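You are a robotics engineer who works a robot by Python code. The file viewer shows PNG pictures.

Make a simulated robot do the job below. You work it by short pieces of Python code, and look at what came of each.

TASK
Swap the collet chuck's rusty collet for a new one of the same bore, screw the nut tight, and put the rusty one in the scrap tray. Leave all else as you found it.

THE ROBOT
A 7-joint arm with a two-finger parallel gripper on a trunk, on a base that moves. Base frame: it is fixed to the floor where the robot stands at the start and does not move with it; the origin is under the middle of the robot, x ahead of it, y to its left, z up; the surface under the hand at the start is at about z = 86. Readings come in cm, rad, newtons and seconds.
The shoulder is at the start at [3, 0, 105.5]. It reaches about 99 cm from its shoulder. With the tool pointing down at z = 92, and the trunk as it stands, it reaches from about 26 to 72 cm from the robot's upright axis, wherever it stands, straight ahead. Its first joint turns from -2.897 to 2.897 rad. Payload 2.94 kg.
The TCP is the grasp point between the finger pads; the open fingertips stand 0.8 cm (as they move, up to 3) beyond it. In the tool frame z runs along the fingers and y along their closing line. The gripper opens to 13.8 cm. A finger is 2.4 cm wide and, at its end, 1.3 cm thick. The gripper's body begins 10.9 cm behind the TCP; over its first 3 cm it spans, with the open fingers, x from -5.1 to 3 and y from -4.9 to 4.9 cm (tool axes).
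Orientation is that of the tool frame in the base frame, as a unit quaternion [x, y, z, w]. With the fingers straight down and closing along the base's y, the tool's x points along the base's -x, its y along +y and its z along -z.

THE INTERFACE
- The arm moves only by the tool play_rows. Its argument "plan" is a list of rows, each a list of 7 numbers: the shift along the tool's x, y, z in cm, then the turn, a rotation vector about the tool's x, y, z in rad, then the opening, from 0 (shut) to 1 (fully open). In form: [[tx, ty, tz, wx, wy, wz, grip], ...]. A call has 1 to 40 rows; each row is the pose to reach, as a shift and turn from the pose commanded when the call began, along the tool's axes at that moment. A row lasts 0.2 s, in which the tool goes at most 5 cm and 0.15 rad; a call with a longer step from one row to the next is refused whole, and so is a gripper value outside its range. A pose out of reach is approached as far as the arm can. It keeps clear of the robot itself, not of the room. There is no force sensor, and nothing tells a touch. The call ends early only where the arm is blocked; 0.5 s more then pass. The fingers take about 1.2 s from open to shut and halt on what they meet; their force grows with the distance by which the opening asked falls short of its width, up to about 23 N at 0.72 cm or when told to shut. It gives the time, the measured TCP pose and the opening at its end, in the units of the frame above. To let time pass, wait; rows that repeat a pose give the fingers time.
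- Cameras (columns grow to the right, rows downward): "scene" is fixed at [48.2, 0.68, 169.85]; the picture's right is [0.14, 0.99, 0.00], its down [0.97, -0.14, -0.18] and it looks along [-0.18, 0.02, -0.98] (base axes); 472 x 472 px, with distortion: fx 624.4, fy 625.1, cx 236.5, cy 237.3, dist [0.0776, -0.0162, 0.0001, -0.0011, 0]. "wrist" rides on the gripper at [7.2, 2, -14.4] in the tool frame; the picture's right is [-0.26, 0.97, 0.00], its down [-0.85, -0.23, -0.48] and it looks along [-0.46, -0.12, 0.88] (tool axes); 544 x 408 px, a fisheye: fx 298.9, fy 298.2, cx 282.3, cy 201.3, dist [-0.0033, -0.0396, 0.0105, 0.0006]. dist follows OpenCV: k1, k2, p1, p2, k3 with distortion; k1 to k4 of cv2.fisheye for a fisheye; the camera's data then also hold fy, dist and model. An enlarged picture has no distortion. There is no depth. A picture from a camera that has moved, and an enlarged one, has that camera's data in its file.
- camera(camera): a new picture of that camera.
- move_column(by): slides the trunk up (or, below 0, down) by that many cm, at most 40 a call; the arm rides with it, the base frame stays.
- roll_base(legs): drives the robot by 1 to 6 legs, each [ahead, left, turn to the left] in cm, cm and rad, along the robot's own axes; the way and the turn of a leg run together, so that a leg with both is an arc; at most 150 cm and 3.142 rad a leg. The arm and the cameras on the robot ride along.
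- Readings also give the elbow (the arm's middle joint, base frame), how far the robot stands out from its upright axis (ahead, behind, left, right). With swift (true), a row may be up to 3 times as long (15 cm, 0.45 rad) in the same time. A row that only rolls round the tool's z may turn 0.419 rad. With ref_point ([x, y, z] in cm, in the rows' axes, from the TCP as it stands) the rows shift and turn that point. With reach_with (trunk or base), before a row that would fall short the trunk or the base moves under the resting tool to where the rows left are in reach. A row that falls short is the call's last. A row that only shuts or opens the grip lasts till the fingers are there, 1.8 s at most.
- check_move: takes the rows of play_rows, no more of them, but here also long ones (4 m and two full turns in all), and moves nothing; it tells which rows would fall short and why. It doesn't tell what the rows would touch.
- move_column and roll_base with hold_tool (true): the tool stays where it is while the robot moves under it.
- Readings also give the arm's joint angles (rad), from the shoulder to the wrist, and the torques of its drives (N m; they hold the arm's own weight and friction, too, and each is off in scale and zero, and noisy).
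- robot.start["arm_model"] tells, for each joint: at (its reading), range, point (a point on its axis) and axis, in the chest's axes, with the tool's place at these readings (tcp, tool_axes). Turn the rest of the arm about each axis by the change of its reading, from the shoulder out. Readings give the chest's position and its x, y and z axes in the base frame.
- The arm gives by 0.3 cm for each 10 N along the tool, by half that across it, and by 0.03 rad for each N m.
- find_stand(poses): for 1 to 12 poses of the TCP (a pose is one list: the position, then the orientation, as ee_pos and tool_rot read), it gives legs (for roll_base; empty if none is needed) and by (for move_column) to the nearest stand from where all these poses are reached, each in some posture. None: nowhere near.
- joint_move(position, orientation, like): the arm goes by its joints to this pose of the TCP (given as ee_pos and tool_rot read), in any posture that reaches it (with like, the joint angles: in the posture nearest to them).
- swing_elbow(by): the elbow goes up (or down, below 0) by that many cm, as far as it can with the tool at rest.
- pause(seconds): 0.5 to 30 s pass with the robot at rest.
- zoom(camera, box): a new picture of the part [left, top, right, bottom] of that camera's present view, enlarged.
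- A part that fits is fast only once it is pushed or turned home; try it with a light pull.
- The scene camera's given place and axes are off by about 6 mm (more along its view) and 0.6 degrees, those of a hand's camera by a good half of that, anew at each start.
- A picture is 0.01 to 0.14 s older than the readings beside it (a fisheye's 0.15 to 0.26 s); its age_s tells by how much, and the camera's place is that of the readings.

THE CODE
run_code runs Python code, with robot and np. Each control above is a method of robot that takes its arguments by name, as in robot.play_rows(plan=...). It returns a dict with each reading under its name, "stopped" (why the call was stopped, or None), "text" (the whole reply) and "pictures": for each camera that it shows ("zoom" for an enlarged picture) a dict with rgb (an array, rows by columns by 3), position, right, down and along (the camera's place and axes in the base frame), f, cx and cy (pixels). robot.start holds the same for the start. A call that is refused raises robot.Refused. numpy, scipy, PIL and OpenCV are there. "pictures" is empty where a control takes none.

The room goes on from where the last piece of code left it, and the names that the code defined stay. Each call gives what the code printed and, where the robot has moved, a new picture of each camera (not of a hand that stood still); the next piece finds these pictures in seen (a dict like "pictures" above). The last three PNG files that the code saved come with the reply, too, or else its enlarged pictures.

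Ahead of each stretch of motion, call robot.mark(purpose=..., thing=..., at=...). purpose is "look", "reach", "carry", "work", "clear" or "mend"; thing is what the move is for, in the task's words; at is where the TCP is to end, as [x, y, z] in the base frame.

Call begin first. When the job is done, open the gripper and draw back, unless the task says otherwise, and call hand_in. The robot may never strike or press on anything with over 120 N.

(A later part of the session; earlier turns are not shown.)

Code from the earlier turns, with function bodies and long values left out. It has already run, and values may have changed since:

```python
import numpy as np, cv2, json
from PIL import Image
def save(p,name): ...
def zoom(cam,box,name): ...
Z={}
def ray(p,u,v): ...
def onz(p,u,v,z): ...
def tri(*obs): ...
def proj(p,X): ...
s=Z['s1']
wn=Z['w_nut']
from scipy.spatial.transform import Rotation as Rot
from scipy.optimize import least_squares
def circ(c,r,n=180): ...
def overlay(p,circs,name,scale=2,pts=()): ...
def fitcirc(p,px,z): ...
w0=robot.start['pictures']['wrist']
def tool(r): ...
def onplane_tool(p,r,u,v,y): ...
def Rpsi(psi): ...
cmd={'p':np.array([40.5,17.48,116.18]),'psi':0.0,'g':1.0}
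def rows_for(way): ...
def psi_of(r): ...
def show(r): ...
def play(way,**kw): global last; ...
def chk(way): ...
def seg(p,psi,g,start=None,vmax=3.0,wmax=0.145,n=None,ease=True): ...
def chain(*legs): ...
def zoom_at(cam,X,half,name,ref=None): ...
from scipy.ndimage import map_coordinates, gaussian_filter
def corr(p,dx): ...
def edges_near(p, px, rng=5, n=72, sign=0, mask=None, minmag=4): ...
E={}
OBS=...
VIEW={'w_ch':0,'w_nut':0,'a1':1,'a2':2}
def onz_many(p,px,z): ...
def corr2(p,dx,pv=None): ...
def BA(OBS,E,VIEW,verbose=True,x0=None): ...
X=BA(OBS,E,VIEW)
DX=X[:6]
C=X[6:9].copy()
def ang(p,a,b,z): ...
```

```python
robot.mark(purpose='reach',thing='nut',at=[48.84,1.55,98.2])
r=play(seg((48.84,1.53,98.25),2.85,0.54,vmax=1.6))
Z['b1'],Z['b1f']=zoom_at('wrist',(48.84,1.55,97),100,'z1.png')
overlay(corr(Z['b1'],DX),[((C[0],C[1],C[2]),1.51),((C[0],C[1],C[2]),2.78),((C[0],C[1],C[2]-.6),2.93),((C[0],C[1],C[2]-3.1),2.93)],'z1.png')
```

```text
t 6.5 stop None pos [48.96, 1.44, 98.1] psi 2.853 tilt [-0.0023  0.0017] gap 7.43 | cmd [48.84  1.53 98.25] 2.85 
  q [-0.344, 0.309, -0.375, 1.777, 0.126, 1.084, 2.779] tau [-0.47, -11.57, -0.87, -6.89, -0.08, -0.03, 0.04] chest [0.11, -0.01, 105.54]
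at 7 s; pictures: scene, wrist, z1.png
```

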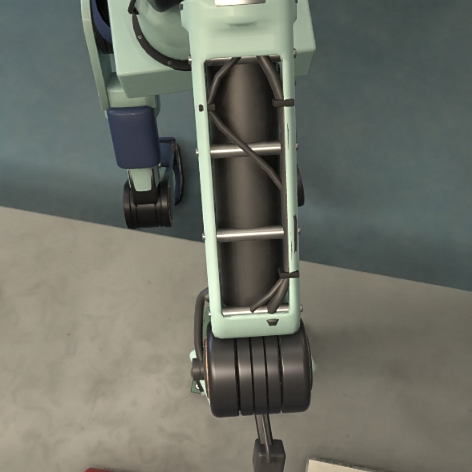

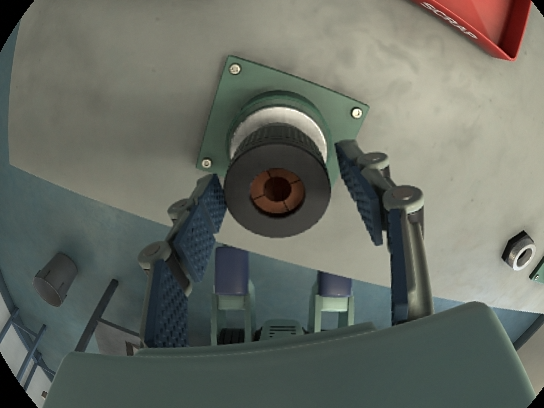

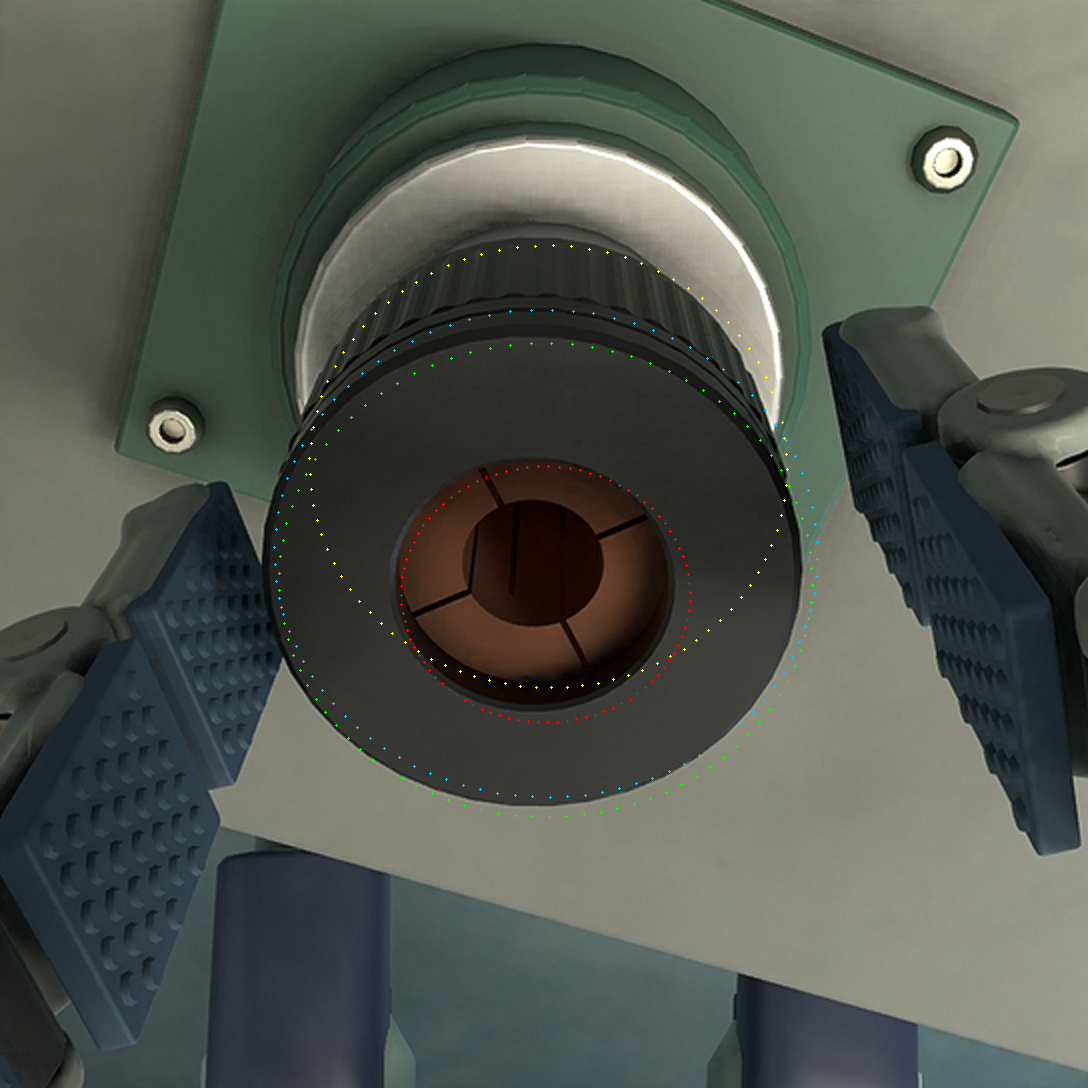

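```python
E['b1']=edges_near(Z['b1'],[(198,290),(335,290),(267,229),(267,353),(217,247),(316,334),(316,247),(218,334)],rng=4)
OBS['b1']={1:(86.5,213),3:(473,80.5)}
VIEW['b1']=3
X=BA(OBS,E,VIEW); DX=X[:6]; C=X[6:9].copy()
def circ_in_tool(p,px,rad,dx=None):
    # circle normal to world z, known radius -> centre in the world and tool frames
    q=corr(p,DX if dx is None else dx)
    def f(c):
        P=onz_many(q,px,c[2]); return np.linalg.norm(P[:,:2]-c[:2],axis=1)-rad
    t,R=p['tool']; sol=least_squares(f,onz_many(q,px,t[2]).mean(0),loss='soft_l1',f_scale=0.02)
    return sol.x.round(2),(R.T@(sol.x-t)).round(2),np.abs(sol.fun).mean().round(3)
for k in E: print(k,circ_in_tool(Z[k],E[k],X[9]))
```

```text
cost 69.56131818410663 dx [-0.3863 -0.053  -0.0054  0.0006  0.0024 -0.0007] [0.1024 0.0597 0.25   0.0019 0.0025 0.0035]
nut [48.853  1.597 98.665  1.513] [0.053 0.064 0.292 0.011] plate [-0.326  4.418  5.406 87.917] finger [ 1.14  1.76 -1.43 -0.02]
[[ 0.0023  0.0347 -0.0107 -0.0005  0.0003  0.0003]
 [-0.0274  0.0206  0.1511  0.0028  0.0038  0.001 ]
 [-0.026  -0.063   0.012  -0.0009 -0.0005 -0.0293]
 [ 0.0009  0.0721 -0.2289 -0.0007 -0.0025  0.0008]]
[-1.5  0.1 -1.6 -0.7  1.3  0.1  0.4 -0.3  0.6 -0.6 -2.7  1.3]
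w_nut (array([ 34.58,  18.02, 130.65]), array([  5.92,   0.54, -14.47]), np.float64(0.0))
a1 (array([48.86,  1.65, 98.97]), array([-4.6 ,  0.89,  9.46]), np.float64(0.004))
a2 (array([48.91,  1.55, 98.72]), array([-0.03,  0.19,  4.17]), np.float64(0.014))
b1 (array([48.8 ,  1.67, 98.37]), array([-0.09, -0.26, -0.27]), np.float64(0.017))
at 7 s; pictures: none, as the robot has not moved
```

```python
AX=np.array([48.85,1.62])
def at(z,xy=None): 
    xy=AX if xy is None else xy
    return np.array([xy[0],xy[1],z])
robot.mark(purpose='work',thing='nut',at=[48.85,1.62,98.25])
r=play([(at(98.25),2.85,0.47),(at(98.25),2.85,0.0)])
Z['g1'],_=zoom_at('wrist',at(97),80,'z1.png')
try:
    r=play(seg(at(98.28),1.85,0.0,wmax=0.25))
except robot.Refused as e:
    print('refused',e)
Z['g2'],_=zoom_at('wrist',at(97),80,'z2.png')
```

```text
t 7.9 stop None pos [48.93, 1.5, 98.07] psi 2.853 tilt [-0.002  -0.0003] gap 5.69 | cmd [48.85  1.62 98.25] 2.85 
  q [-0.346, 0.309, -0.375, 1.777, 0.126, 1.084, 2.78] tau [-0.16, -11.59, -0.79, -6.93, -0.06, 0.03, 0.04] chest [0.12, -0.01, 105.54]
t 9.3 stop None pos [48.94, 1.45, 98.09] psi 1.847 tilt [0. 0.] gap 5.69 | cmd [48.85  1.62 98.28] 1.85 
  q [-0.22, 0.293, -0.222, 1.78, 0.072, 1.077, 1.82] tau [-0.96, -12.68, 0.96, -8.32, 0.68, -0.08, -0.13] chest [0.13, -0.03, 105.54]
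at 9 s; pictures: scene, wrist, z1.png, z2.png
```

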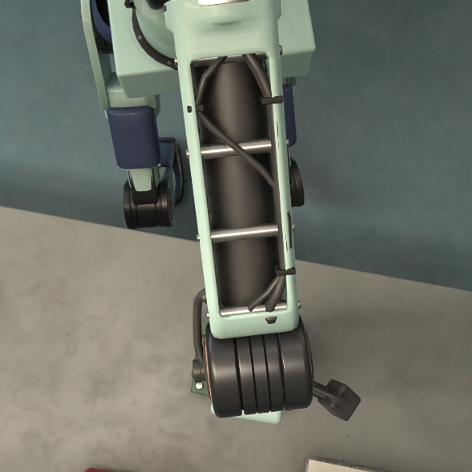

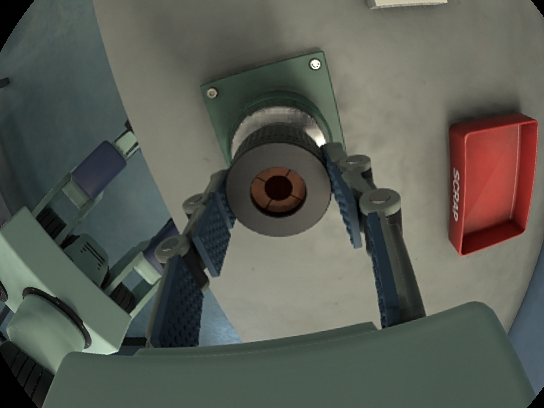

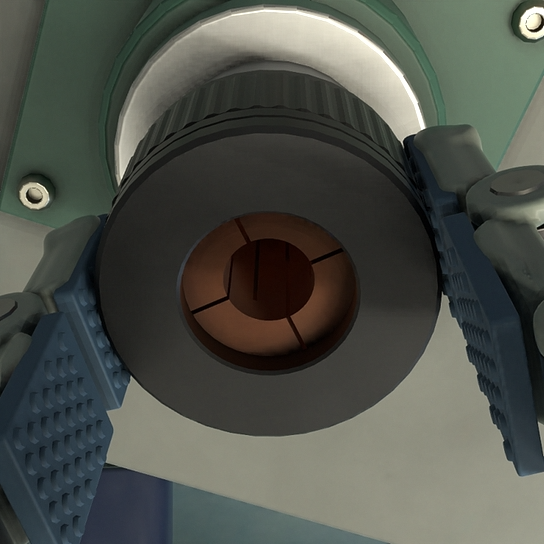

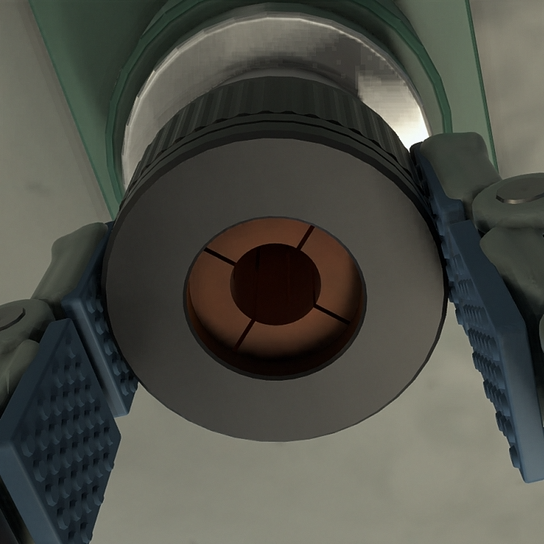

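```python
r=play(seg(at(98.45),-2.95,0.0,wmax=0.36))
Z['g3'],_=zoom_at('wrist',at(97),80,'z2.png')
print(r['text'])
```

```text
t 13.0 stop None pos [48.83, 1.65, 98.22] psi -2.949 tilt [-0.002   0.0002] gap 5.69 | cmd [48.85  1.62 98.45] -2.95 
  q [0.379, 0.318, 0.501, 1.778, -0.169, 1.089, -2.772] tau [-0.06, -13.52, 1.05, -8.9, -0.07, 0.03, 0.1] chest [0.15, -0.01, 105.53]
time_s: 13.0
ee_pos: [48.83, 1.65, 98.22]
tool_rot: [0.995, -0.096, -0.001, 0.0]
finger_gap: 5.69
joint angles: [0.379, 0.318, 0.501, 1.778, -0.169, 1.089, -2.772]
joint torques: [-0.06, -13.52, 1.05, -8.9, -0.07, 0.03, 0.1]
elbow: [16.43, -3.86, 138.66]
joints allow a turn about the tool's z of: [6.109, -1.047]
trunk travel left (down, up): [-27.5, 17.9]
robot x, y, heading: [-0.2, 0.17, 0.001]
stands out: [58.1, 28.3, 28.3, 28.3]
chest position: [0.15, -0.01, 105.53]
chest axes: [[1.0, 0.0, -0.0003], [0.0, 1.0, 0.0], [0.0003, 0.0, 1.0]]
at 13 s; pictures: scene, wrist, z2.png
```

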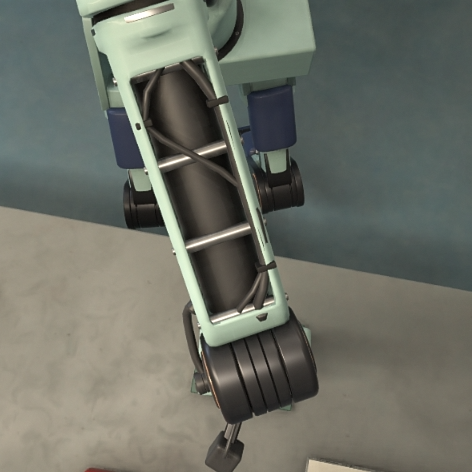

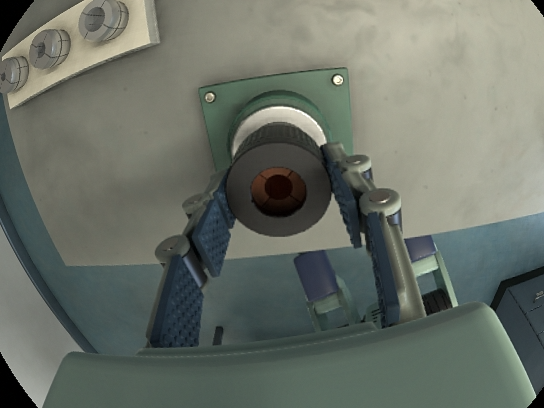

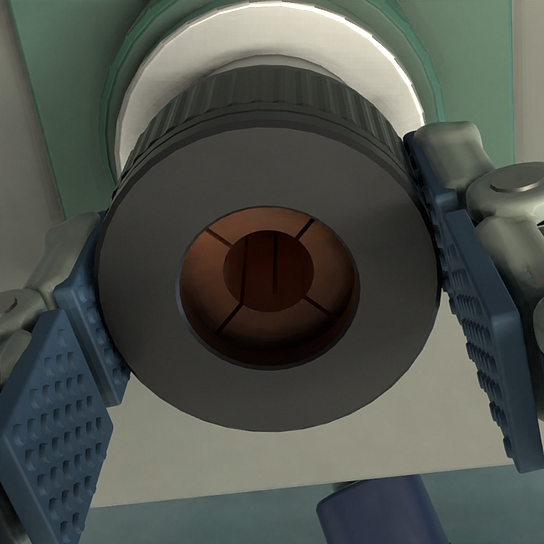

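```python
def rewind(z,psi,gopen=0.53):
    way=[(cmd['p'].copy(),cmd['psi'],gopen)]
    way+=seg(at(z),psi,gopen,start=way[-1],wmax=0.41)
    way+=[(at(z),psi,0.0)]
    return way
robot.mark(purpose='work',thing='nut',at=[48.85,1.62,98.8])
r=play(rewind(98.4,2.9))
Z['h1'],_=zoom_at('wrist',at(97),80,'z1.png')
r=play(seg(at(98.85),-2.95,0.0,wmax=0.36))
Z['h2'],_=zoom_at('wrist',at(97),80,'z2.png')
```

```text
t 18.6 stop None pos [48.84, 1.71, 98.37] psi 2.901 tilt [-0.0017 -0.0022] gap 5.81 | cmd [48.85  1.62 98.4 ] 2.9 
  q [-0.365, 0.307, -0.398, 1.772, 0.129, 1.091, 2.826] tau [-0.12, -9.81, -0.73, -6.55, -0.09, -0.05, -0.01] chest [0.11, -0.01, 105.54]
t 22.6 stop None pos [48.81, 1.65, 98.53] psi -2.955 tilt [ 0.0018 -0.0022] gap 5.81 | cmd [48.85  1.62 98.85] -2.95 
  q [0.36, 0.311, 0.48, 1.775, -0.162, 1.094, -2.779] tau [0.14, -14.57, 1.47, -10.13, -0.23, -0.37, 0.01] chest [0.15, 0.0, 105.53]
at 23 s; pictures: scene, wrist, z1.png, z2.png
```

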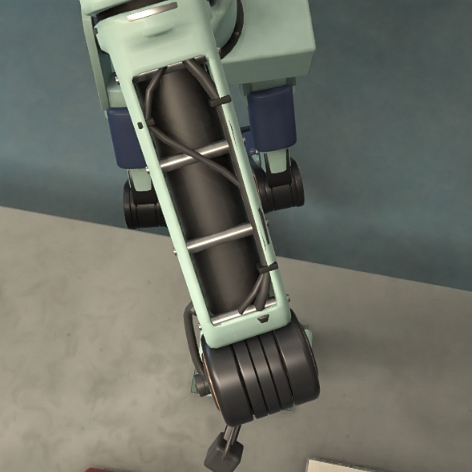

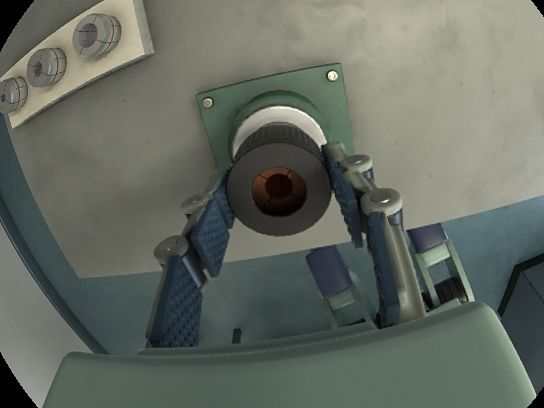

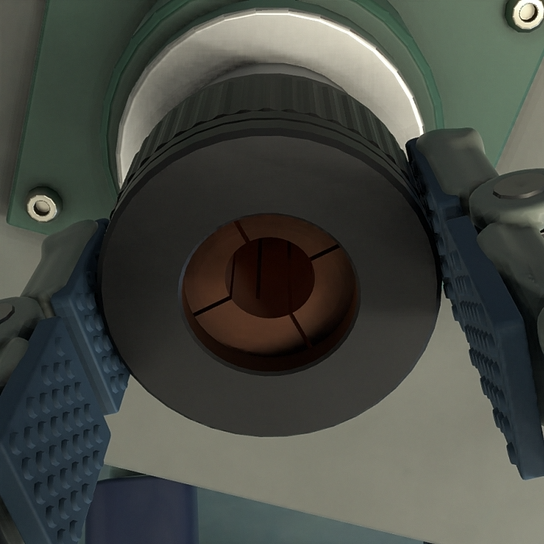

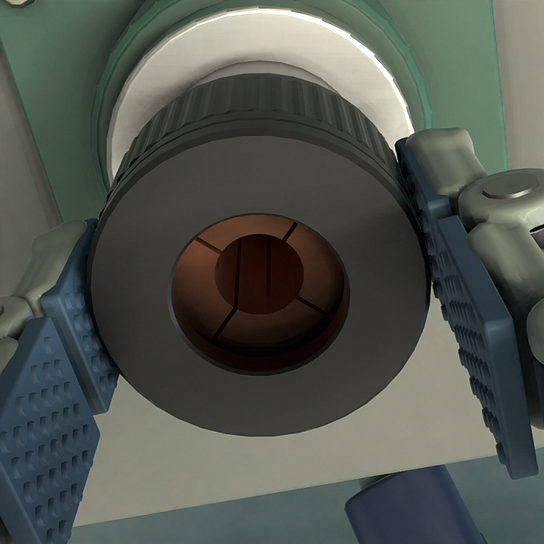

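```python
robot.mark(purpose='work',thing='nut',at=[48.85,1.62,99.0])
r=play(rewind(98.55,2.9))
Z['i1'],_=zoom_at('wrist',at(97),80,'z1.png')
r=play(seg(at(99.0),-2.95,0.0,wmax=0.36))
Z['i2'],_=zoom_at('wrist',at(97),80,'z2.png')
```

```text
t 27.5 stop None pos [48.85, 1.65, 98.54] psi 2.901 tilt [0.002  0.0002] gap 5.87 | cmd [48.85  1.62 98.55] 2.9 
  q [-0.372, 0.304, -0.407, 1.773, 0.134, 1.091, 2.82] tau [-0.23, -11.62, -0.93, -7.09, -0.13, 0.02, -0.02] chest [0.12, -0.01, 105.54]
t 31.5 stop None pos [49.03, 1.62, 98.75] psi -2.951 tilt [-0.002   0.0002] gap 5.87 | cmd [48.85  1.62 99.  ] -2.95 
  q [0.353, 0.309, 0.466, 1.77, -0.154, 1.1, -2.784] tau [0.16, -14.19, 1.17, -10.36, -0.22, -0.21, -0.09] chest [0.16, -0.01, 105.53]
at 31 s; pictures: scene, wrist, z1.png, z2.png
```

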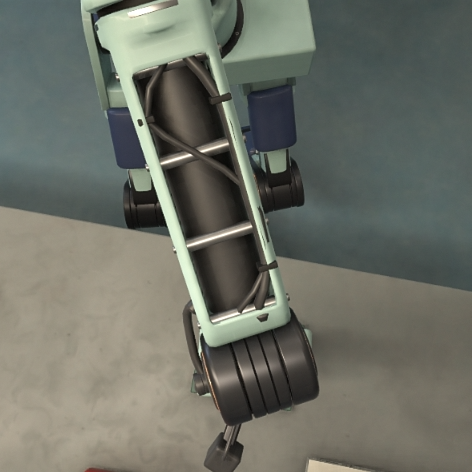

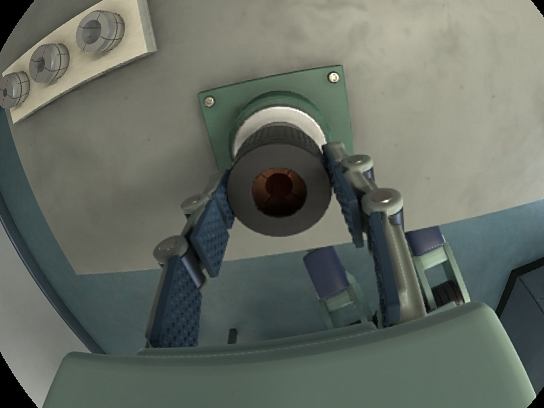

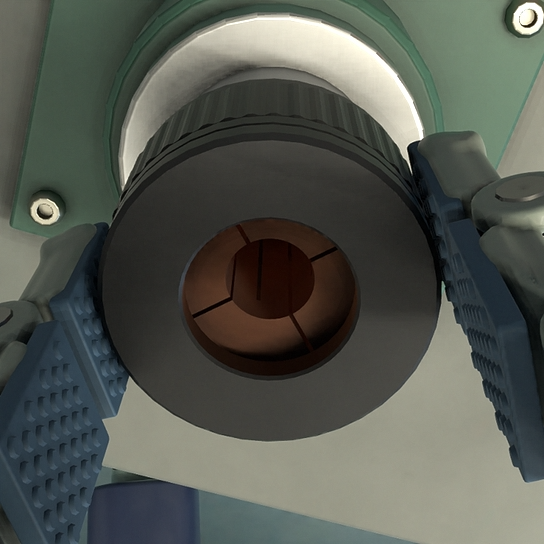

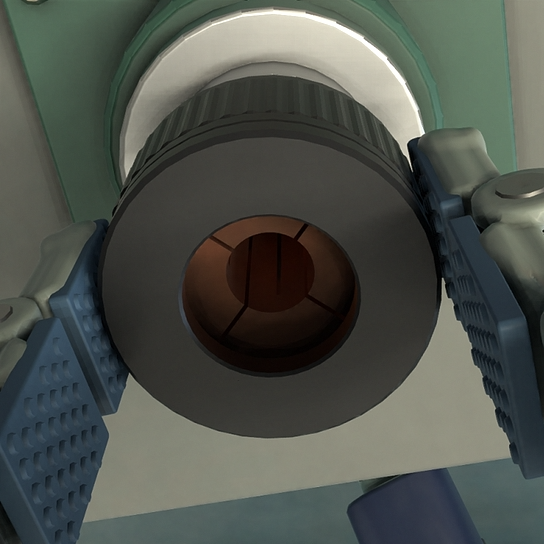

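```python
def refine_circle(p,c,r,rng=5,sign=0,arc=None,minmag=1.5,n=90):
    g=gaussian_filter(p['rgb'].astype(float),(1,1,0)); out=[]
    Q0=proj(p,circ(c,r,n+1))[:-1]; T=np.roll(Q0,-1,0)-np.roll(Q0,1,0); N=np.stack([T[:,1],-T[:,0]],1);N/=np.linalg.norm(N,axis=1)[:,None]
    cen=Q0.mean(0); N*=np.sign(((Q0-cen)*N).sum(1))[:,None]
    ss=np.arange(-rng,rng+.01,.25)
    for P,nn in zip(Q0,N):
        if arc is not None and not arc(P-cen): continue
        Q=P+ss[:,None]*nn
        if Q.min()<0 or Q.max()>g.shape[0]-1: continue
        v=np.stack([map_coordinates(g[...,ch],[Q[:,1],Q[:,0]],order=1) for ch in range(3)],1)
        d=np.gradient(v,.25,axis=0); m=np.linalg.norm(d,axis=1) if isinstance(sign,int) and sign==0 else d@(np.ones(3)*sign)
        i=m.argmax()
        if 1<i<len(ss)-2 and m[i]>minmag: out.append(Q[i])
    return np.array(out)
def ell(px): 
    e=cv2.fitEllipse(np.array(px,np.float32)); return np.array(e[0]),np.array(e[1])
def rough(c,a,b): 
    t=np.linspace(0,2*np.pi,12,endpoint=False); return np.stack([c[0]+a*np.cos(t),c[1]+b*np.sin(t)],1)
for k,hc,bc in (('g1',(269,293),(269,280)),('g3',(270,288),(268.5,271)),('h1',(271,294),(270,278)),('h2',(261,294),(259.5,274)),('i1',(272,298),(270,279)),('i2',(272,296),(271,272))):
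    p=Z[k]
    eb=edges_near(p,rough(bc,45,41),rng=4,minmag=1.5); 
    eo=edges_near(p,rough((hc[0],hc[1]-8),167,151),rng=8,minmag=3,mask=lambda u,v:v>400)
    cb,sb=ell(eb)
    print(k,cb.round(1),sb.round(1),'nut far edge',eo[:,1].max().round(1),'diff',(eo[:,1].max()-cb[1]).round(1))
```

```text
g1 [269.2 279.1] [82.3 89.8] nut far edge 435.7 diff 156.5
g3 [268.  270.7] [82.  90.9] nut far edge 431.7 diff 161.0
h1 [269.6 277.3] [81.4 89.3] nut far edge 436.5 diff 159.2
h2 [258.7 273.7] [80.6 89.2] nut far edge 436.8 diff 163.0
i1 [269.8 278.4] [80.8 88.6] nut far edge 440.5 diff 162.1
i2 [269.8 272. ] [80.2 88.7] nut far edge 437.4 diff 165.5
at 31 s; pictures: none, as the robot has not moved
```

```python
robot.mark(purpose='work',thing='nut',at=[48.85,1.62,99.15])
r=play(rewind(98.68,2.9))
Z['j1'],_=zoom_at('wrist',at(97),80,'z1.png')
r=play(seg(at(99.18),-2.95,0.0,wmax=0.36))
Z['j2'],_=zoom_at('wrist',at(97),80,'z2.png')
```

```text
t 36.5 stop None pos [48.79, 1.51, 98.5] psi 2.899 tilt [-0.0002  0.002 ] gap 5.87 | cmd [48.85  1.62 98.68] 2.9 
  q [-0.374, 0.304, -0.41, 1.773, 0.136, 1.093, 2.815] tau [-0.16, -11.64, -1.04, -7.11, 0.0, 0.03, 0.02] chest [0.12, -0.01, 105.54]
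t 40.5 stop None pos [48.97, 1.54, 98.72] psi -2.951 tilt [-0.0078  0.0027] gap 5.87 | cmd [48.85  1.62 99.18] -2.95 
  q [0.347, 0.309, 0.461, 1.766, -0.148, 1.107, -2.791] tau [0.14, -15.24, 1.15, -12.12, -0.23, -0.48, -0.02] chest [0.08, 0.07, 105.39]
at 40 s; pictures: scene, wrist, z1.png, z2.png
```

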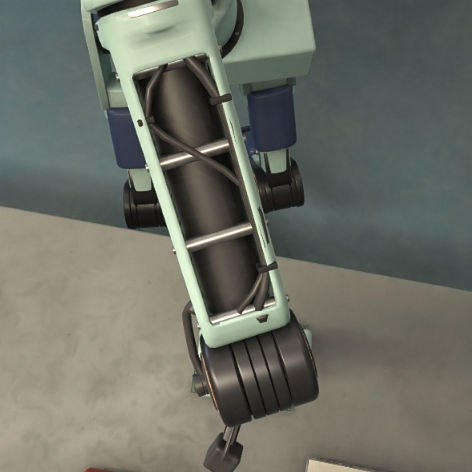

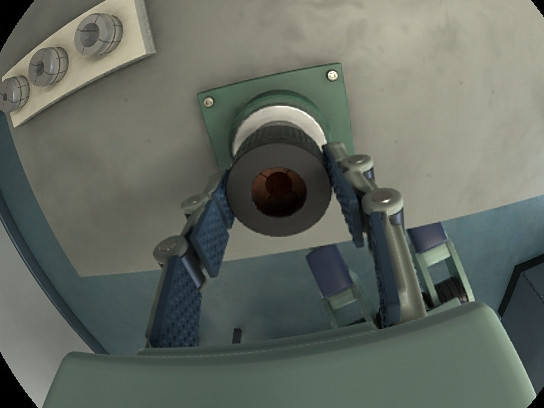

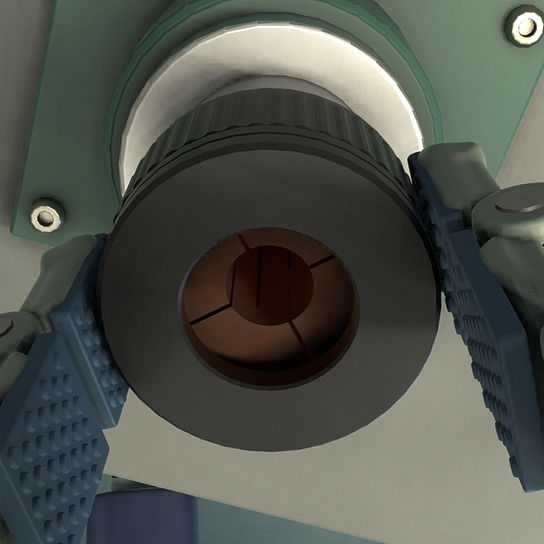

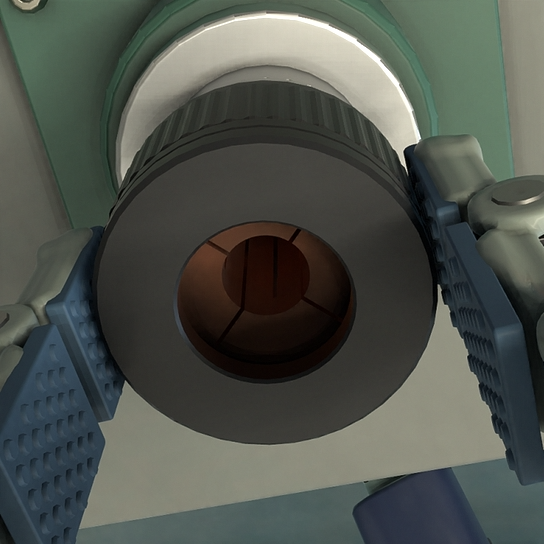

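```python
def rise(k,hc,bc):
    p=Z[k]
    eb=edges_near(p,rough(bc,44,40),rng=4,minmag=1.0); 
    eo=edges_near(p,rough((hc[0],hc[1]-8),167,151),rng=8,minmag=3,mask=lambda u,v:v>400)
    cb,sb=ell(eb)
    print(k,cb.round(1),sb.round(1),'nut far edge',eo[:,1].max().round(1),'diff',(eo[:,1].max()-cb[1]).round(1))
rise('j1',(269,309),(269.5,285));rise('j2',(266,302),(266,275))
print(last['text'])
```

```text
j1 [269.3 285.1] [80.4 88.5] nut far edge 451.5 diff 166.4
j2 [265.4 274.8] [79.8 88. ] nut far edge 444.8 diff 170.0
time_s: 40.5
ee_pos: [48.97, 1.54, 98.72]
tool_rot: [0.996, -0.095, -0.004, -0.001]
finger_gap: 5.87
joint angles: [0.347, 0.309, 0.461, 1.766, -0.148, 1.107, -2.791]
joint torques: [0.14, -15.24, 1.15, -12.12, -0.23, -0.48, -0.02]
elbow: [16.39, -3.07, 138.66]
joints allow a turn about the tool's z of: [6.109, -1.047]
trunk travel left (down, up): [-27.5, 17.9]
robot x, y, heading: [-0.2, 0.17, 0.001]
stands out: [58.2, 28.3, 28.3, 28.3]
chest position: [0.08, 0.07, 105.39]
chest axes: [[1.0, 0.0, -0.0008], [0.0, 1.0, 0.0], [0.0008, 0.0, 1.0]]
at 40 s; pictures: none, as the robot has not moved
```

```python
robot.mark(purpose='work',thing='nut',at=[48.85,1.62,99.2])
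r=play(rewind(98.82,2.9))
Z['k1'],_=zoom_at('wrist',at(97),80,'z1.png')
r=play(seg(at(99.25),-2.95,0.0,wmax=0.36))
Z['k2'],_=zoom_at('wrist',at(97),80,'z2.png')
```

```text
t 45.4 stop None pos [48.95, 1.53, 98.69] psi 2.901 tilt [-0.0002  0.002 ] gap 5.85 | cmd [48.85  1.62 98.82] 2.9 
  q [-0.374, 0.3, -0.41, 1.772, 0.138, 1.094, 2.817] tau [0.25, -11.66, -0.87, -7.28, 0.04, 0.0, -0.05] chest [-0.0, -0.04, 105.43]
t 49.4 stop None pos [49.03, 1.62, 99.11] psi -2.949 tilt [-0.0046 -0.0056] gap 5.85 | cmd [48.85  1.62 99.25] -2.95 
  q [0.34, 0.307, 0.456, 1.761, -0.152, 1.112, -2.786] tau [0.01, -12.32, 0.8, -7.74, 0.04, -0.02, 0.03] chest [0.02, -0.04, 105.43]
at 49 s; pictures: scene, wrist, z1.png, z2.png
```

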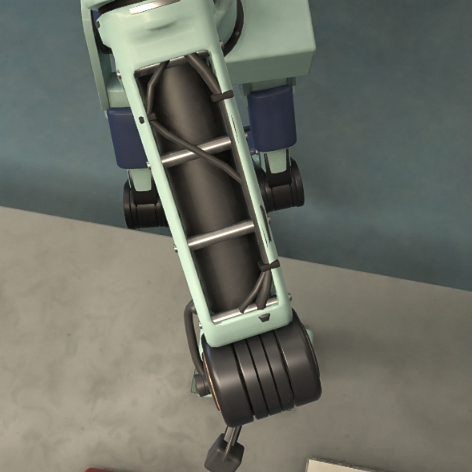

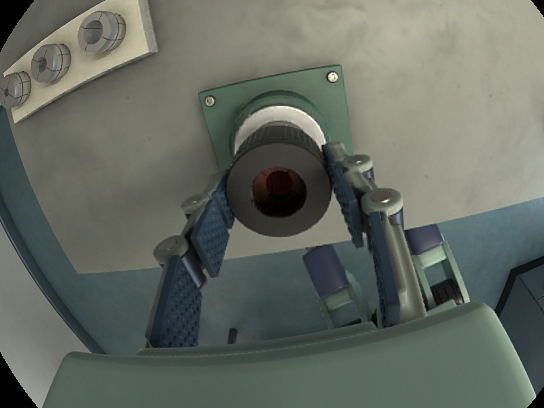

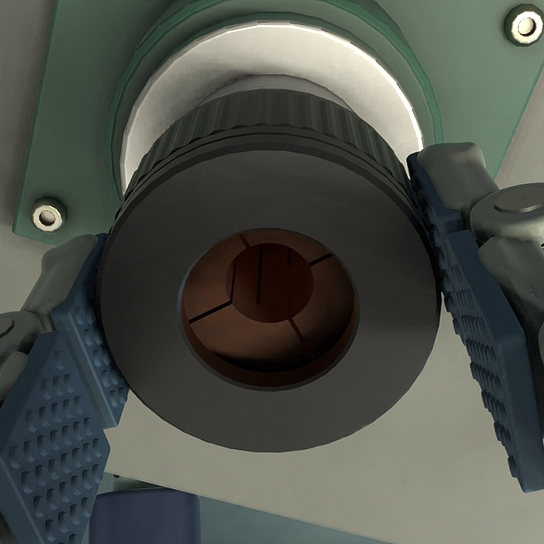

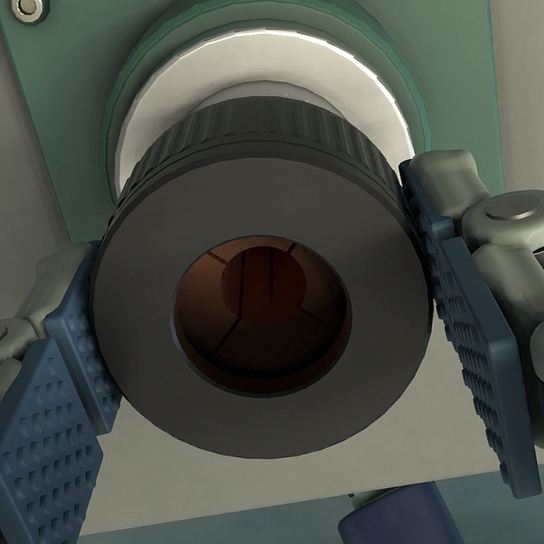

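```python
robot.mark(purpose='carry',thing='nut',at=[52,15.5,88.9])
r=play(seg(at(103.0),-2.95,0.0,vmax=1.0))
Z['l1'],Z['l1f']=zoom_at('wrist',at(98),90,'z1.png')
```

```text
t 50.8 stop None pos [48.82, 1.51, 102.9] psi -2.949 tilt [-0.0046 -0.0056] gap 5.85 | cmd [ 48.85   1.62 103.  ] -2.95 
  q [0.347, 0.269, 0.463, 1.691, -0.129, 1.213, -2.803] tau [-0.1, -12.2, 0.85, -8.67, 0.04, 0.19, -0.08] chest [0.02, -0.04, 105.43]
at 51 s; pictures: scene, wrist, z1.png
```

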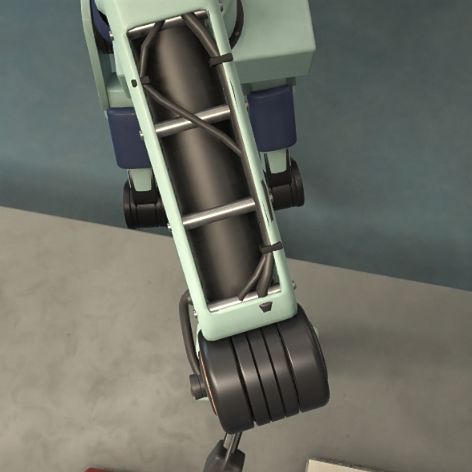

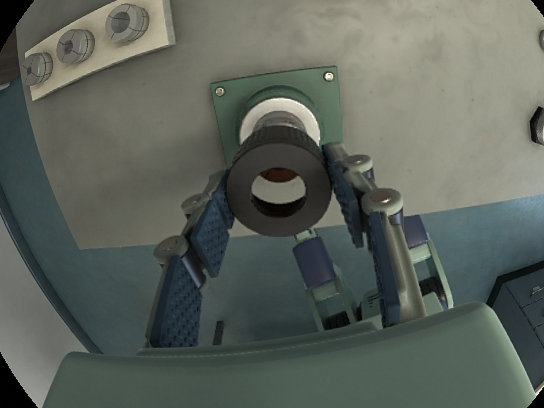

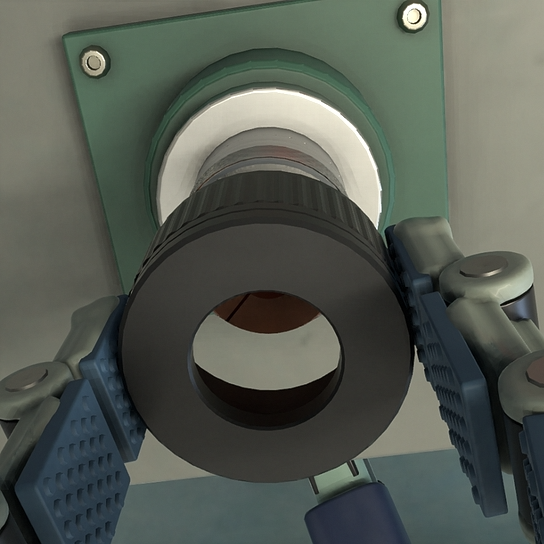

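```python
w0['tool']=tool(robot.start)
ims=[]
for p,(u,v) in ((w0,(420,111)),(Z['a2f'],(30,144)),(Z['b1f'],(10,164)),(Z['l1f'],(78,248))):
    pad=cv2.copyMakeBorder(p['rgb'],20,20,20,20,cv2.BORDER_CONSTANT)
    ims.append(cv2.resize(pad[v:v+40,u:u+40],None,fx=8,fy=8,interpolation=cv2.INTER_CUBIC))
Image.fromarray(np.hstack(ims)).save('z1.png')
print(tri((corr(w0,DX),420,111),(corr(Z['b1f'],DX),10,164),(corr(Z['l1f'],DX),78,248)))
p=Z['l1']; t,R=p['tool']
e=edges_near(p,rough((266,360),77,70),rng=5,minmag=2,mask=lambda u,v:v<375)
for rad in (1.51,1.55): print(circ_in_tool(p,edges_near(p,rough((266,360),77,70),rng=5,minmag=2),rad))
c=circ_in_tool(p,e,1.55)[0]
overlay(corr(p,DX),[(c,1.55),(c,2.9),(c-[0,0,.7],3.0),(c-[0,0,3.2],3.0)],'z2.png'); print(c)
Z['rack2']=zoom('wrist',[15,0,185,110],'z3.png');Z['rack2']['tool']=tool(last)
```

```text
(array([46.86, 38.64, 86.32]), [0.22, 0.16, 0.38])
(array([ 49.05,   1.61, 103.26]), array([ 0.21, -0.14, -0.36]), np.float64(0.024))
(array([ 48.88,   1.7 , 102.88]), array([ 0.03, -0.2 ,  0.02]), np.float64(0.025))
[ 48.64   1.84 102.14]
at 51 s; pictures: z1.png, z2.png, z3.png
```

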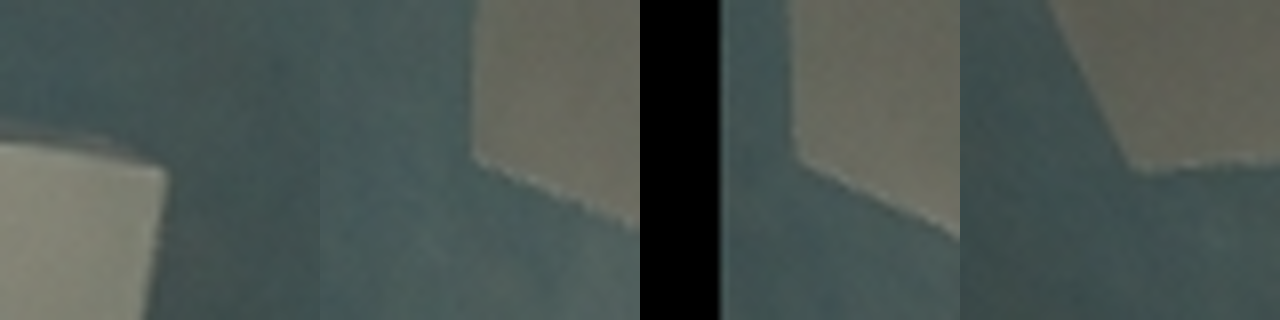

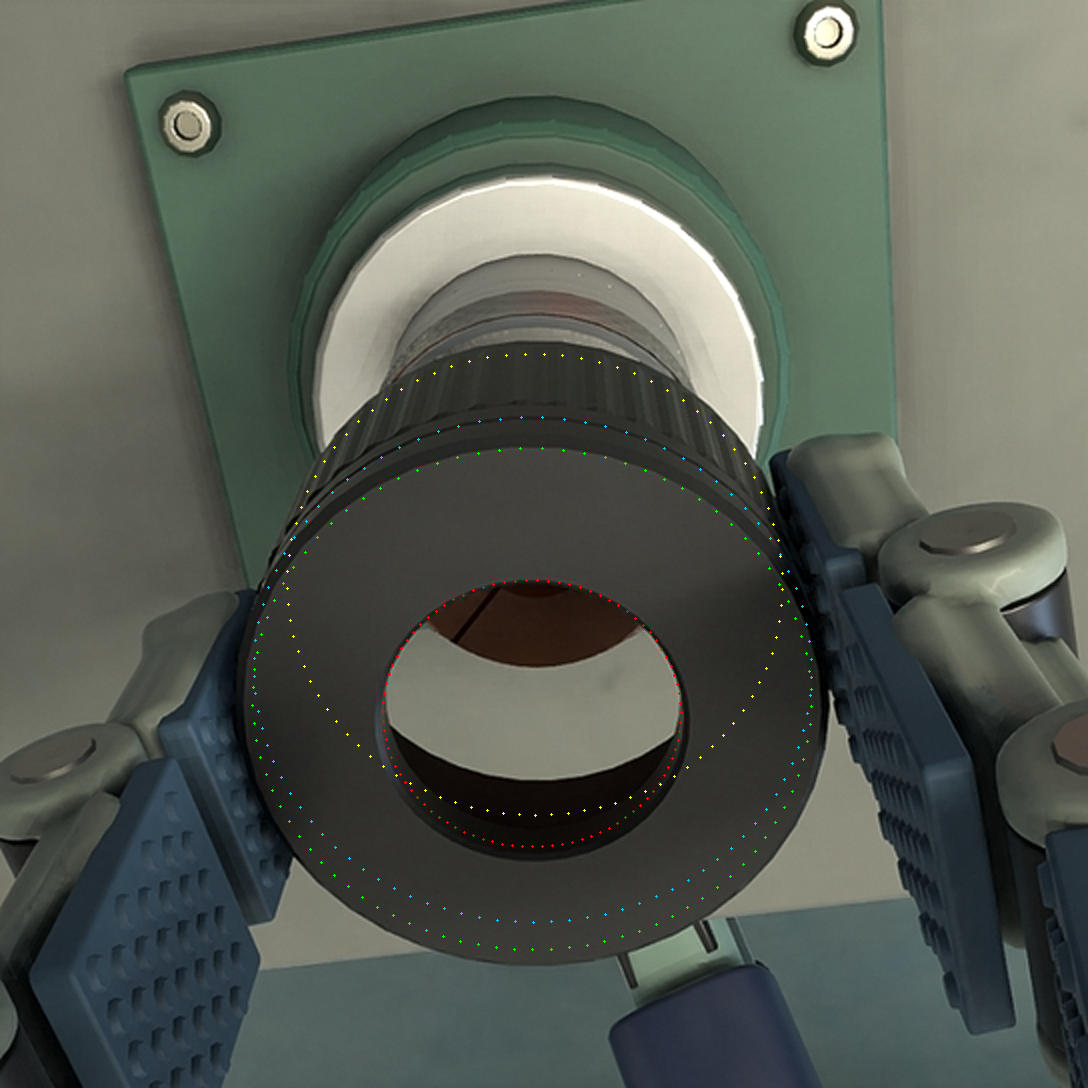

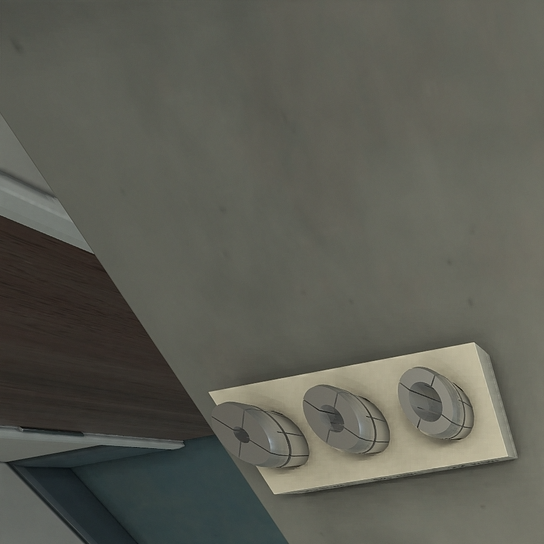

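```python
def bez(ctrl,psi,g,vmax=3.0,wmax=0.3,start=None,slow_end=True,gwin=(0,1),pwin=(0,1)):
    p0,psi0,g0=start if start is not None else (cmd['p'],cmd['psi'],cmd['g'])
    P=np.array([p0]+[np.array(c,float) for c in ctrl]); from math import comb
    k=len(P)-1; t=np.linspace(0,1,400)
    B=sum(comb(k,i)*(t**i*(1-t)**(k-i))[:,None]*P[i] for i in range(k+1))
    L=np.r_[0,np.cumsum(np.linalg.norm(np.diff(B,axis=0),axis=1))]
    n=3
    while True:
        w=np.ones(n); w[0]=0.45; w[-1]=0.3
        if n>5: w[1]=0.8; w[-2]=0.65
        s=np.cumsum(w)/w.sum(); m=np.diff(np.r_[0,s]).max()
        if m*L[-1]<=vmax and m*abs(psi-psi0)/(pwin[1]-pwin[0])<=wmax: break
        n+=1
    win=lambda x,W: float(np.clip((x-W[0])/(W[1]-W[0]),0,1))
    return [(np.array([np.interp(x*L[-1],L,B[:,j]) for j in range(3)]),psi0+(psi-psi0)*win(x,pwin),g0+(g-g0)*win(x,gwin)) for x in s]
NUTP=np.array([52.0,15.5])
way=bez([(50.5,9,104),(52,15.5,104),(52,15.5,97),(52,15.5,90.3)],-2.4,0.0,pwin=(0,.8))
print(np.array([w[0] for w in way]).round(1).tolist())
r=play(way)
Z['m1'],Z['m1f']=zoom_at('wrist',at(88,NUTP),90,'z1.png')
Z['s2'],_=zoom_at('scene',at(97),45,'z2.png')
```

```text
[[49.1, 2.9, 103.2], [49.6, 5.1, 103.4], [50.3, 8.0, 103.3], [50.9, 10.7, 102.8], [51.5, 13.1, 101.2], [51.8, 14.6, 98.8], [51.9, 15.3, 96.0], [52.0, 15.5, 93.1], [52.0, 15.5, 91.2], [52.0, 15.5, 90.3]]
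t 53.2 stop None pos [52.02, 15.54, 90.25] psi -2.401 tilt [ 0. -0.] gap 5.85 | cmd [52.  15.5 90.3] -2.4 
  q [-0.016, 0.552, 0.391, 1.667, -0.244, 0.972, -1.908] tau [0.33, -15.66, 2.06, -7.14, 0.03, 0.02, -0.06] chest [0.01, -0.04, 105.43]
at 53 s; pictures: scene, wrist, z1.png, z2.png
```

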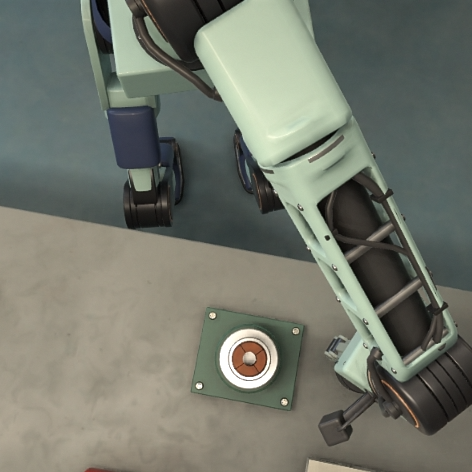

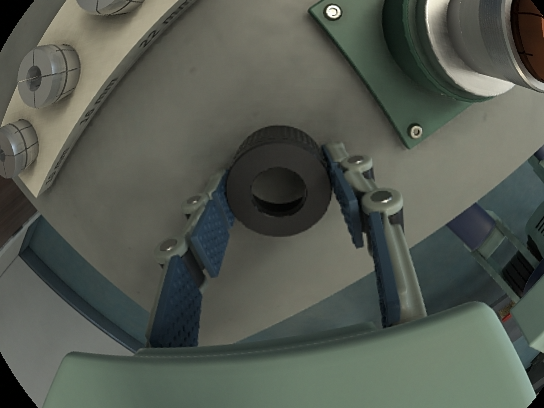

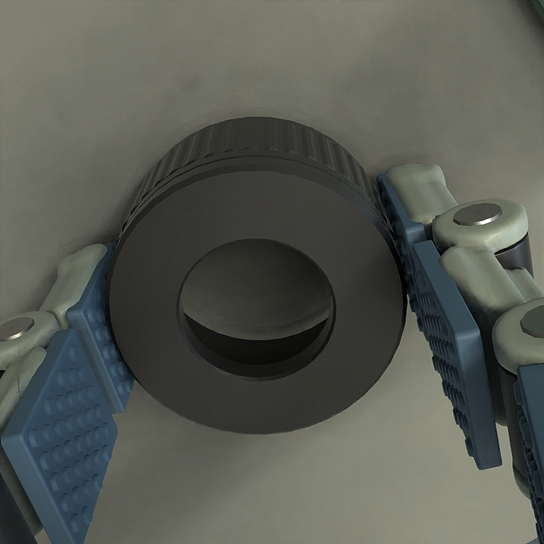

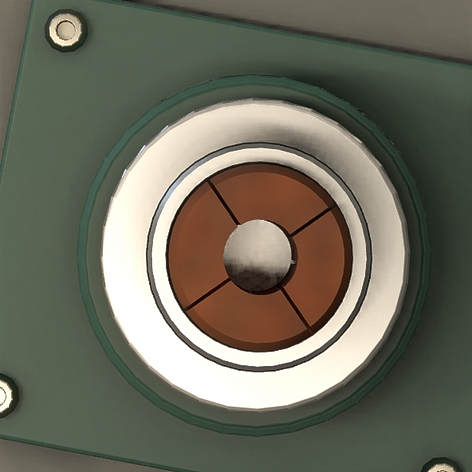

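```python
r=play(seg(at(89.45,NUTP),-2.4,0.0,n=3))
Z['n_rack']=zoom('wrist',[0,25,110,135],'z1.png');Z['n_rack']['tool']=tool(last)
Z['n_ch']=zoom('wrist',[400,0,544,144],'z2.png');Z['n_ch']['tool']=tool(last)
Z['n1'],Z['n1f']=zoom_at('wrist',at(88,NUTP),90,'z3.png')
```

```text
t 53.9 stop None pos [52.08, 15.22, 89.55] psi -2.403 tilt [-0.0011  0.0026] gap 5.85 | cmd [52.   15.5  89.45] -2.4 
  q [-0.016, 0.562, 0.389, 1.67, -0.248, 0.958, -1.908] tau [-0.3, -12.43, 0.94, -5.39, -0.21, -0.2, 0.03] chest [-0.03, -0.06, 105.44]
at 54 s; pictures: scene, wrist, z1.png, z2.png, z3.png
```

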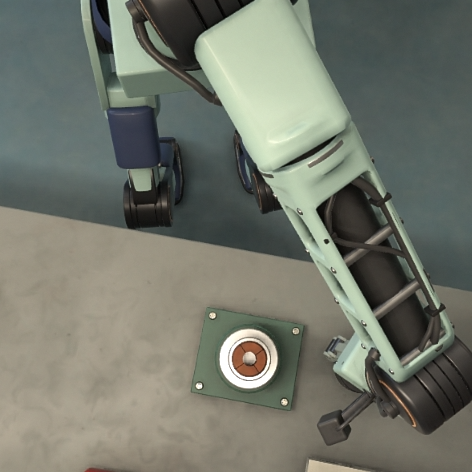

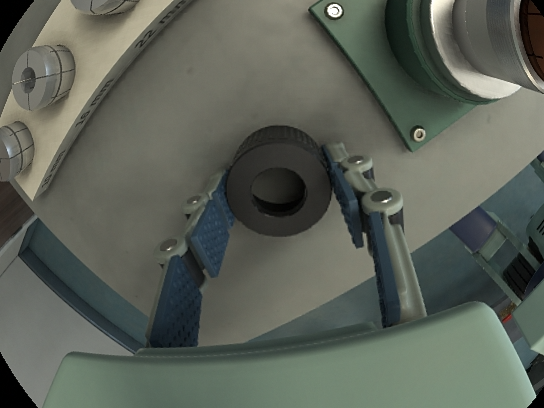

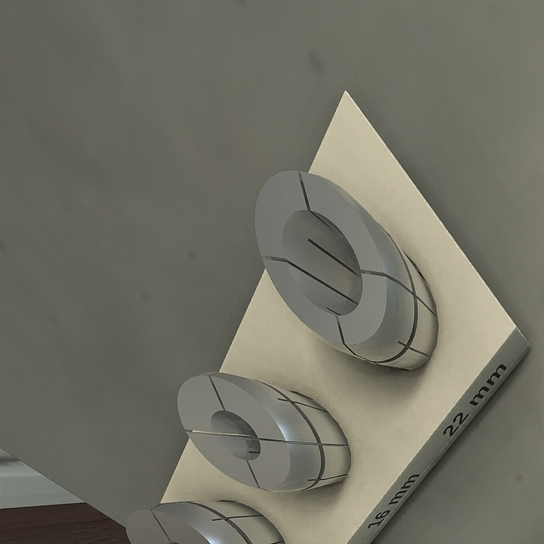

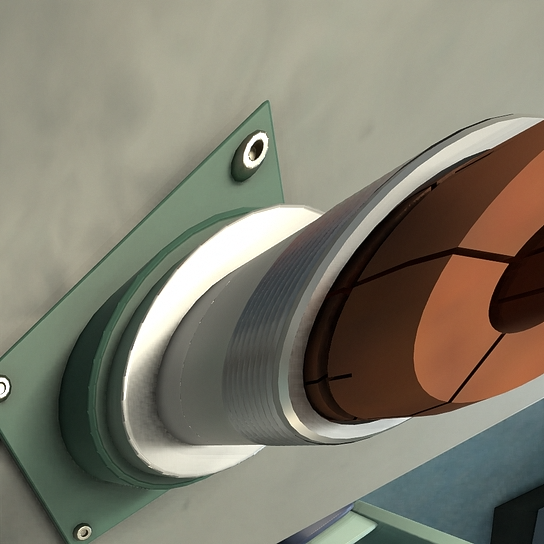

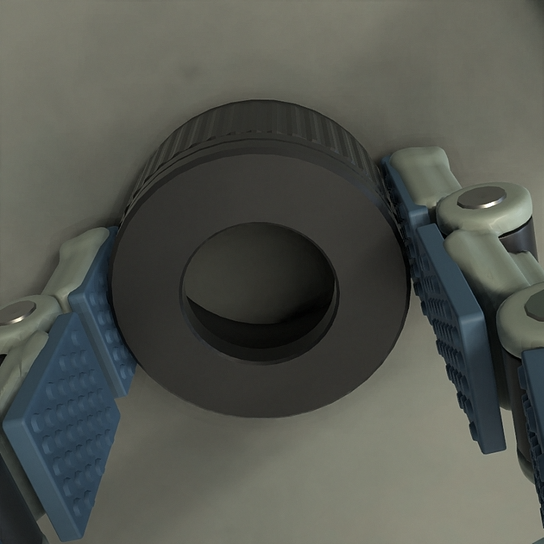

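```python
def fit_rz(p,px,xy,z0,r0,free_xy=False,rfix=None):
    q=corr(p,DX); px=np.array(px,float)
    def f(x):
        c=xy if not free_xy else x[2:4]
        Q=proj(q,circ((c[0],c[1],x[0]),x[1] if rfix is None else rfix,1500))
        return np.r_[[np.linalg.norm(Q-a,axis=1).min() for a in px],(x[1]-r0)*0.01]
    x0=[z0,r0]+(list(xy) if free_xy else [])
    sol=least_squares(f,x0,diff_step=None,x_scale=0.1,jac='3-point',method='trf'); return sol.x.round(2),np.abs(sol.fun).max().round(1)
def fit_rz(p,px,xy,z0,r0,free_xy=False,rfix=None):
    q=corr(p,DX)
    def f(x):
        c=np.array(xy) if not free_xy else x[2:4]
        P=onz_many(q,px,x[0]); return np.r_[np.linalg.norm(P[:,:2]-c,axis=1)-(x[1] if rfix is None else rfix),(x[1]-r0)*0.001]
    sol=least_squares(f,[z0,r0]+(list(xy) if free_xy else [])); return sol.x.round(2),np.abs(sol.fun).max().round(3)
p=Z['n_ch']
print('collet top',fit_rz(p,[(452,252),(425,305),(414,355),(425,392),(450,402),(500,190),(540,150),(500,388)],AX,98,1.85))
print('bore',fit_rz(p,[(515,258),(495,285),(489,312),(502,332),(530,328),(540,232)],AX,98,.8))
print('spindle top inner',fit_rz(p,[(303,370),(312,410),(345,423),(325,298),(360,245),(420,187),(490,149)],AX,96,2.0))
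print('spindle top outer',fit_rz(p,[(288,370),(298,415),(335,437),(380,431),(315,285),(360,220),(430,160),(510,122)],AX,96,2.3))
print('collet widest',fit_rz(p,[(328,360),(335,405),(355,419),(352,290),(390,235),(440,185)],AX,96.5,2.0))
print('flange top',fit_rz(p,[(125,400),(135,450),(180,476),(145,320),(200,245),(280,206)],AX,92,3.5))
s2=Z['s2']
print(fitcirc(s2,[(166,258),(352,258),(259,163),(259,351)],97.2),fitcirc(s2,[(147,258),(372,258),(259,143),(259,371)],96))
# new collet
print('new collet top centre',tri((corr(Z['n_rack'],DX),235,436),(corr(Z['w_c16'],DX),254,347),(corr(Z['rack2'],DX),332,419)))
print('rack corner',tri((corr(Z['n_rack'],DX),345,91),(corr(Z['w_rack'],DX),47,306),(corr(Z['rack2'],DX),474,342)))
print('rack corner near',tri((corr(Z['n_rack'],DX),518,330),(corr(Z['w_rack'],DX),49,195),(corr(Z['rack2'],DX),508,456)))
print('rack corner bottom',tri((corr(Z['n_rack'],DX),531,346),(corr(Z['w_rack'],DX),53,167),(corr(Z['rack2'],DX),518,458)))
```

```text
collet top (array([97.26,  1.79]), np.float64(0.043))
bore (array([97.33,  0.81]), np.float64(0.045))
spindle top inner (array([95.79,  2.08]), np.float64(0.036))
spindle top outer (array([95.77,  2.38]), np.float64(0.038))
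collet widest (array([96.23,  2.04]), np.float64(0.043))
flange top (array([91.41,  3.6 ]), np.float64(0.05))
(array([49.222,  2.025,  2.014]), np.float64(0.008)) (array([49.236,  2.059,  2.48 ]), np.float64(0.006))
new collet top centre (array([68.16, 15.91, 91.84]), [0.14, 0.09, 0.06])
rack corner (array([68.3 ,  5.16, 88.85]), [0.26, 0.23, 0.03])
rack corner near (array([61.72,  7.32, 88.95]), [0.26, 0.19, 0.08])
rack corner bottom (array([61.76,  7.32, 86.67]), [0.19, 0.16, 0.04])
at 54 s; pictures: none, as the robot has not moved
```

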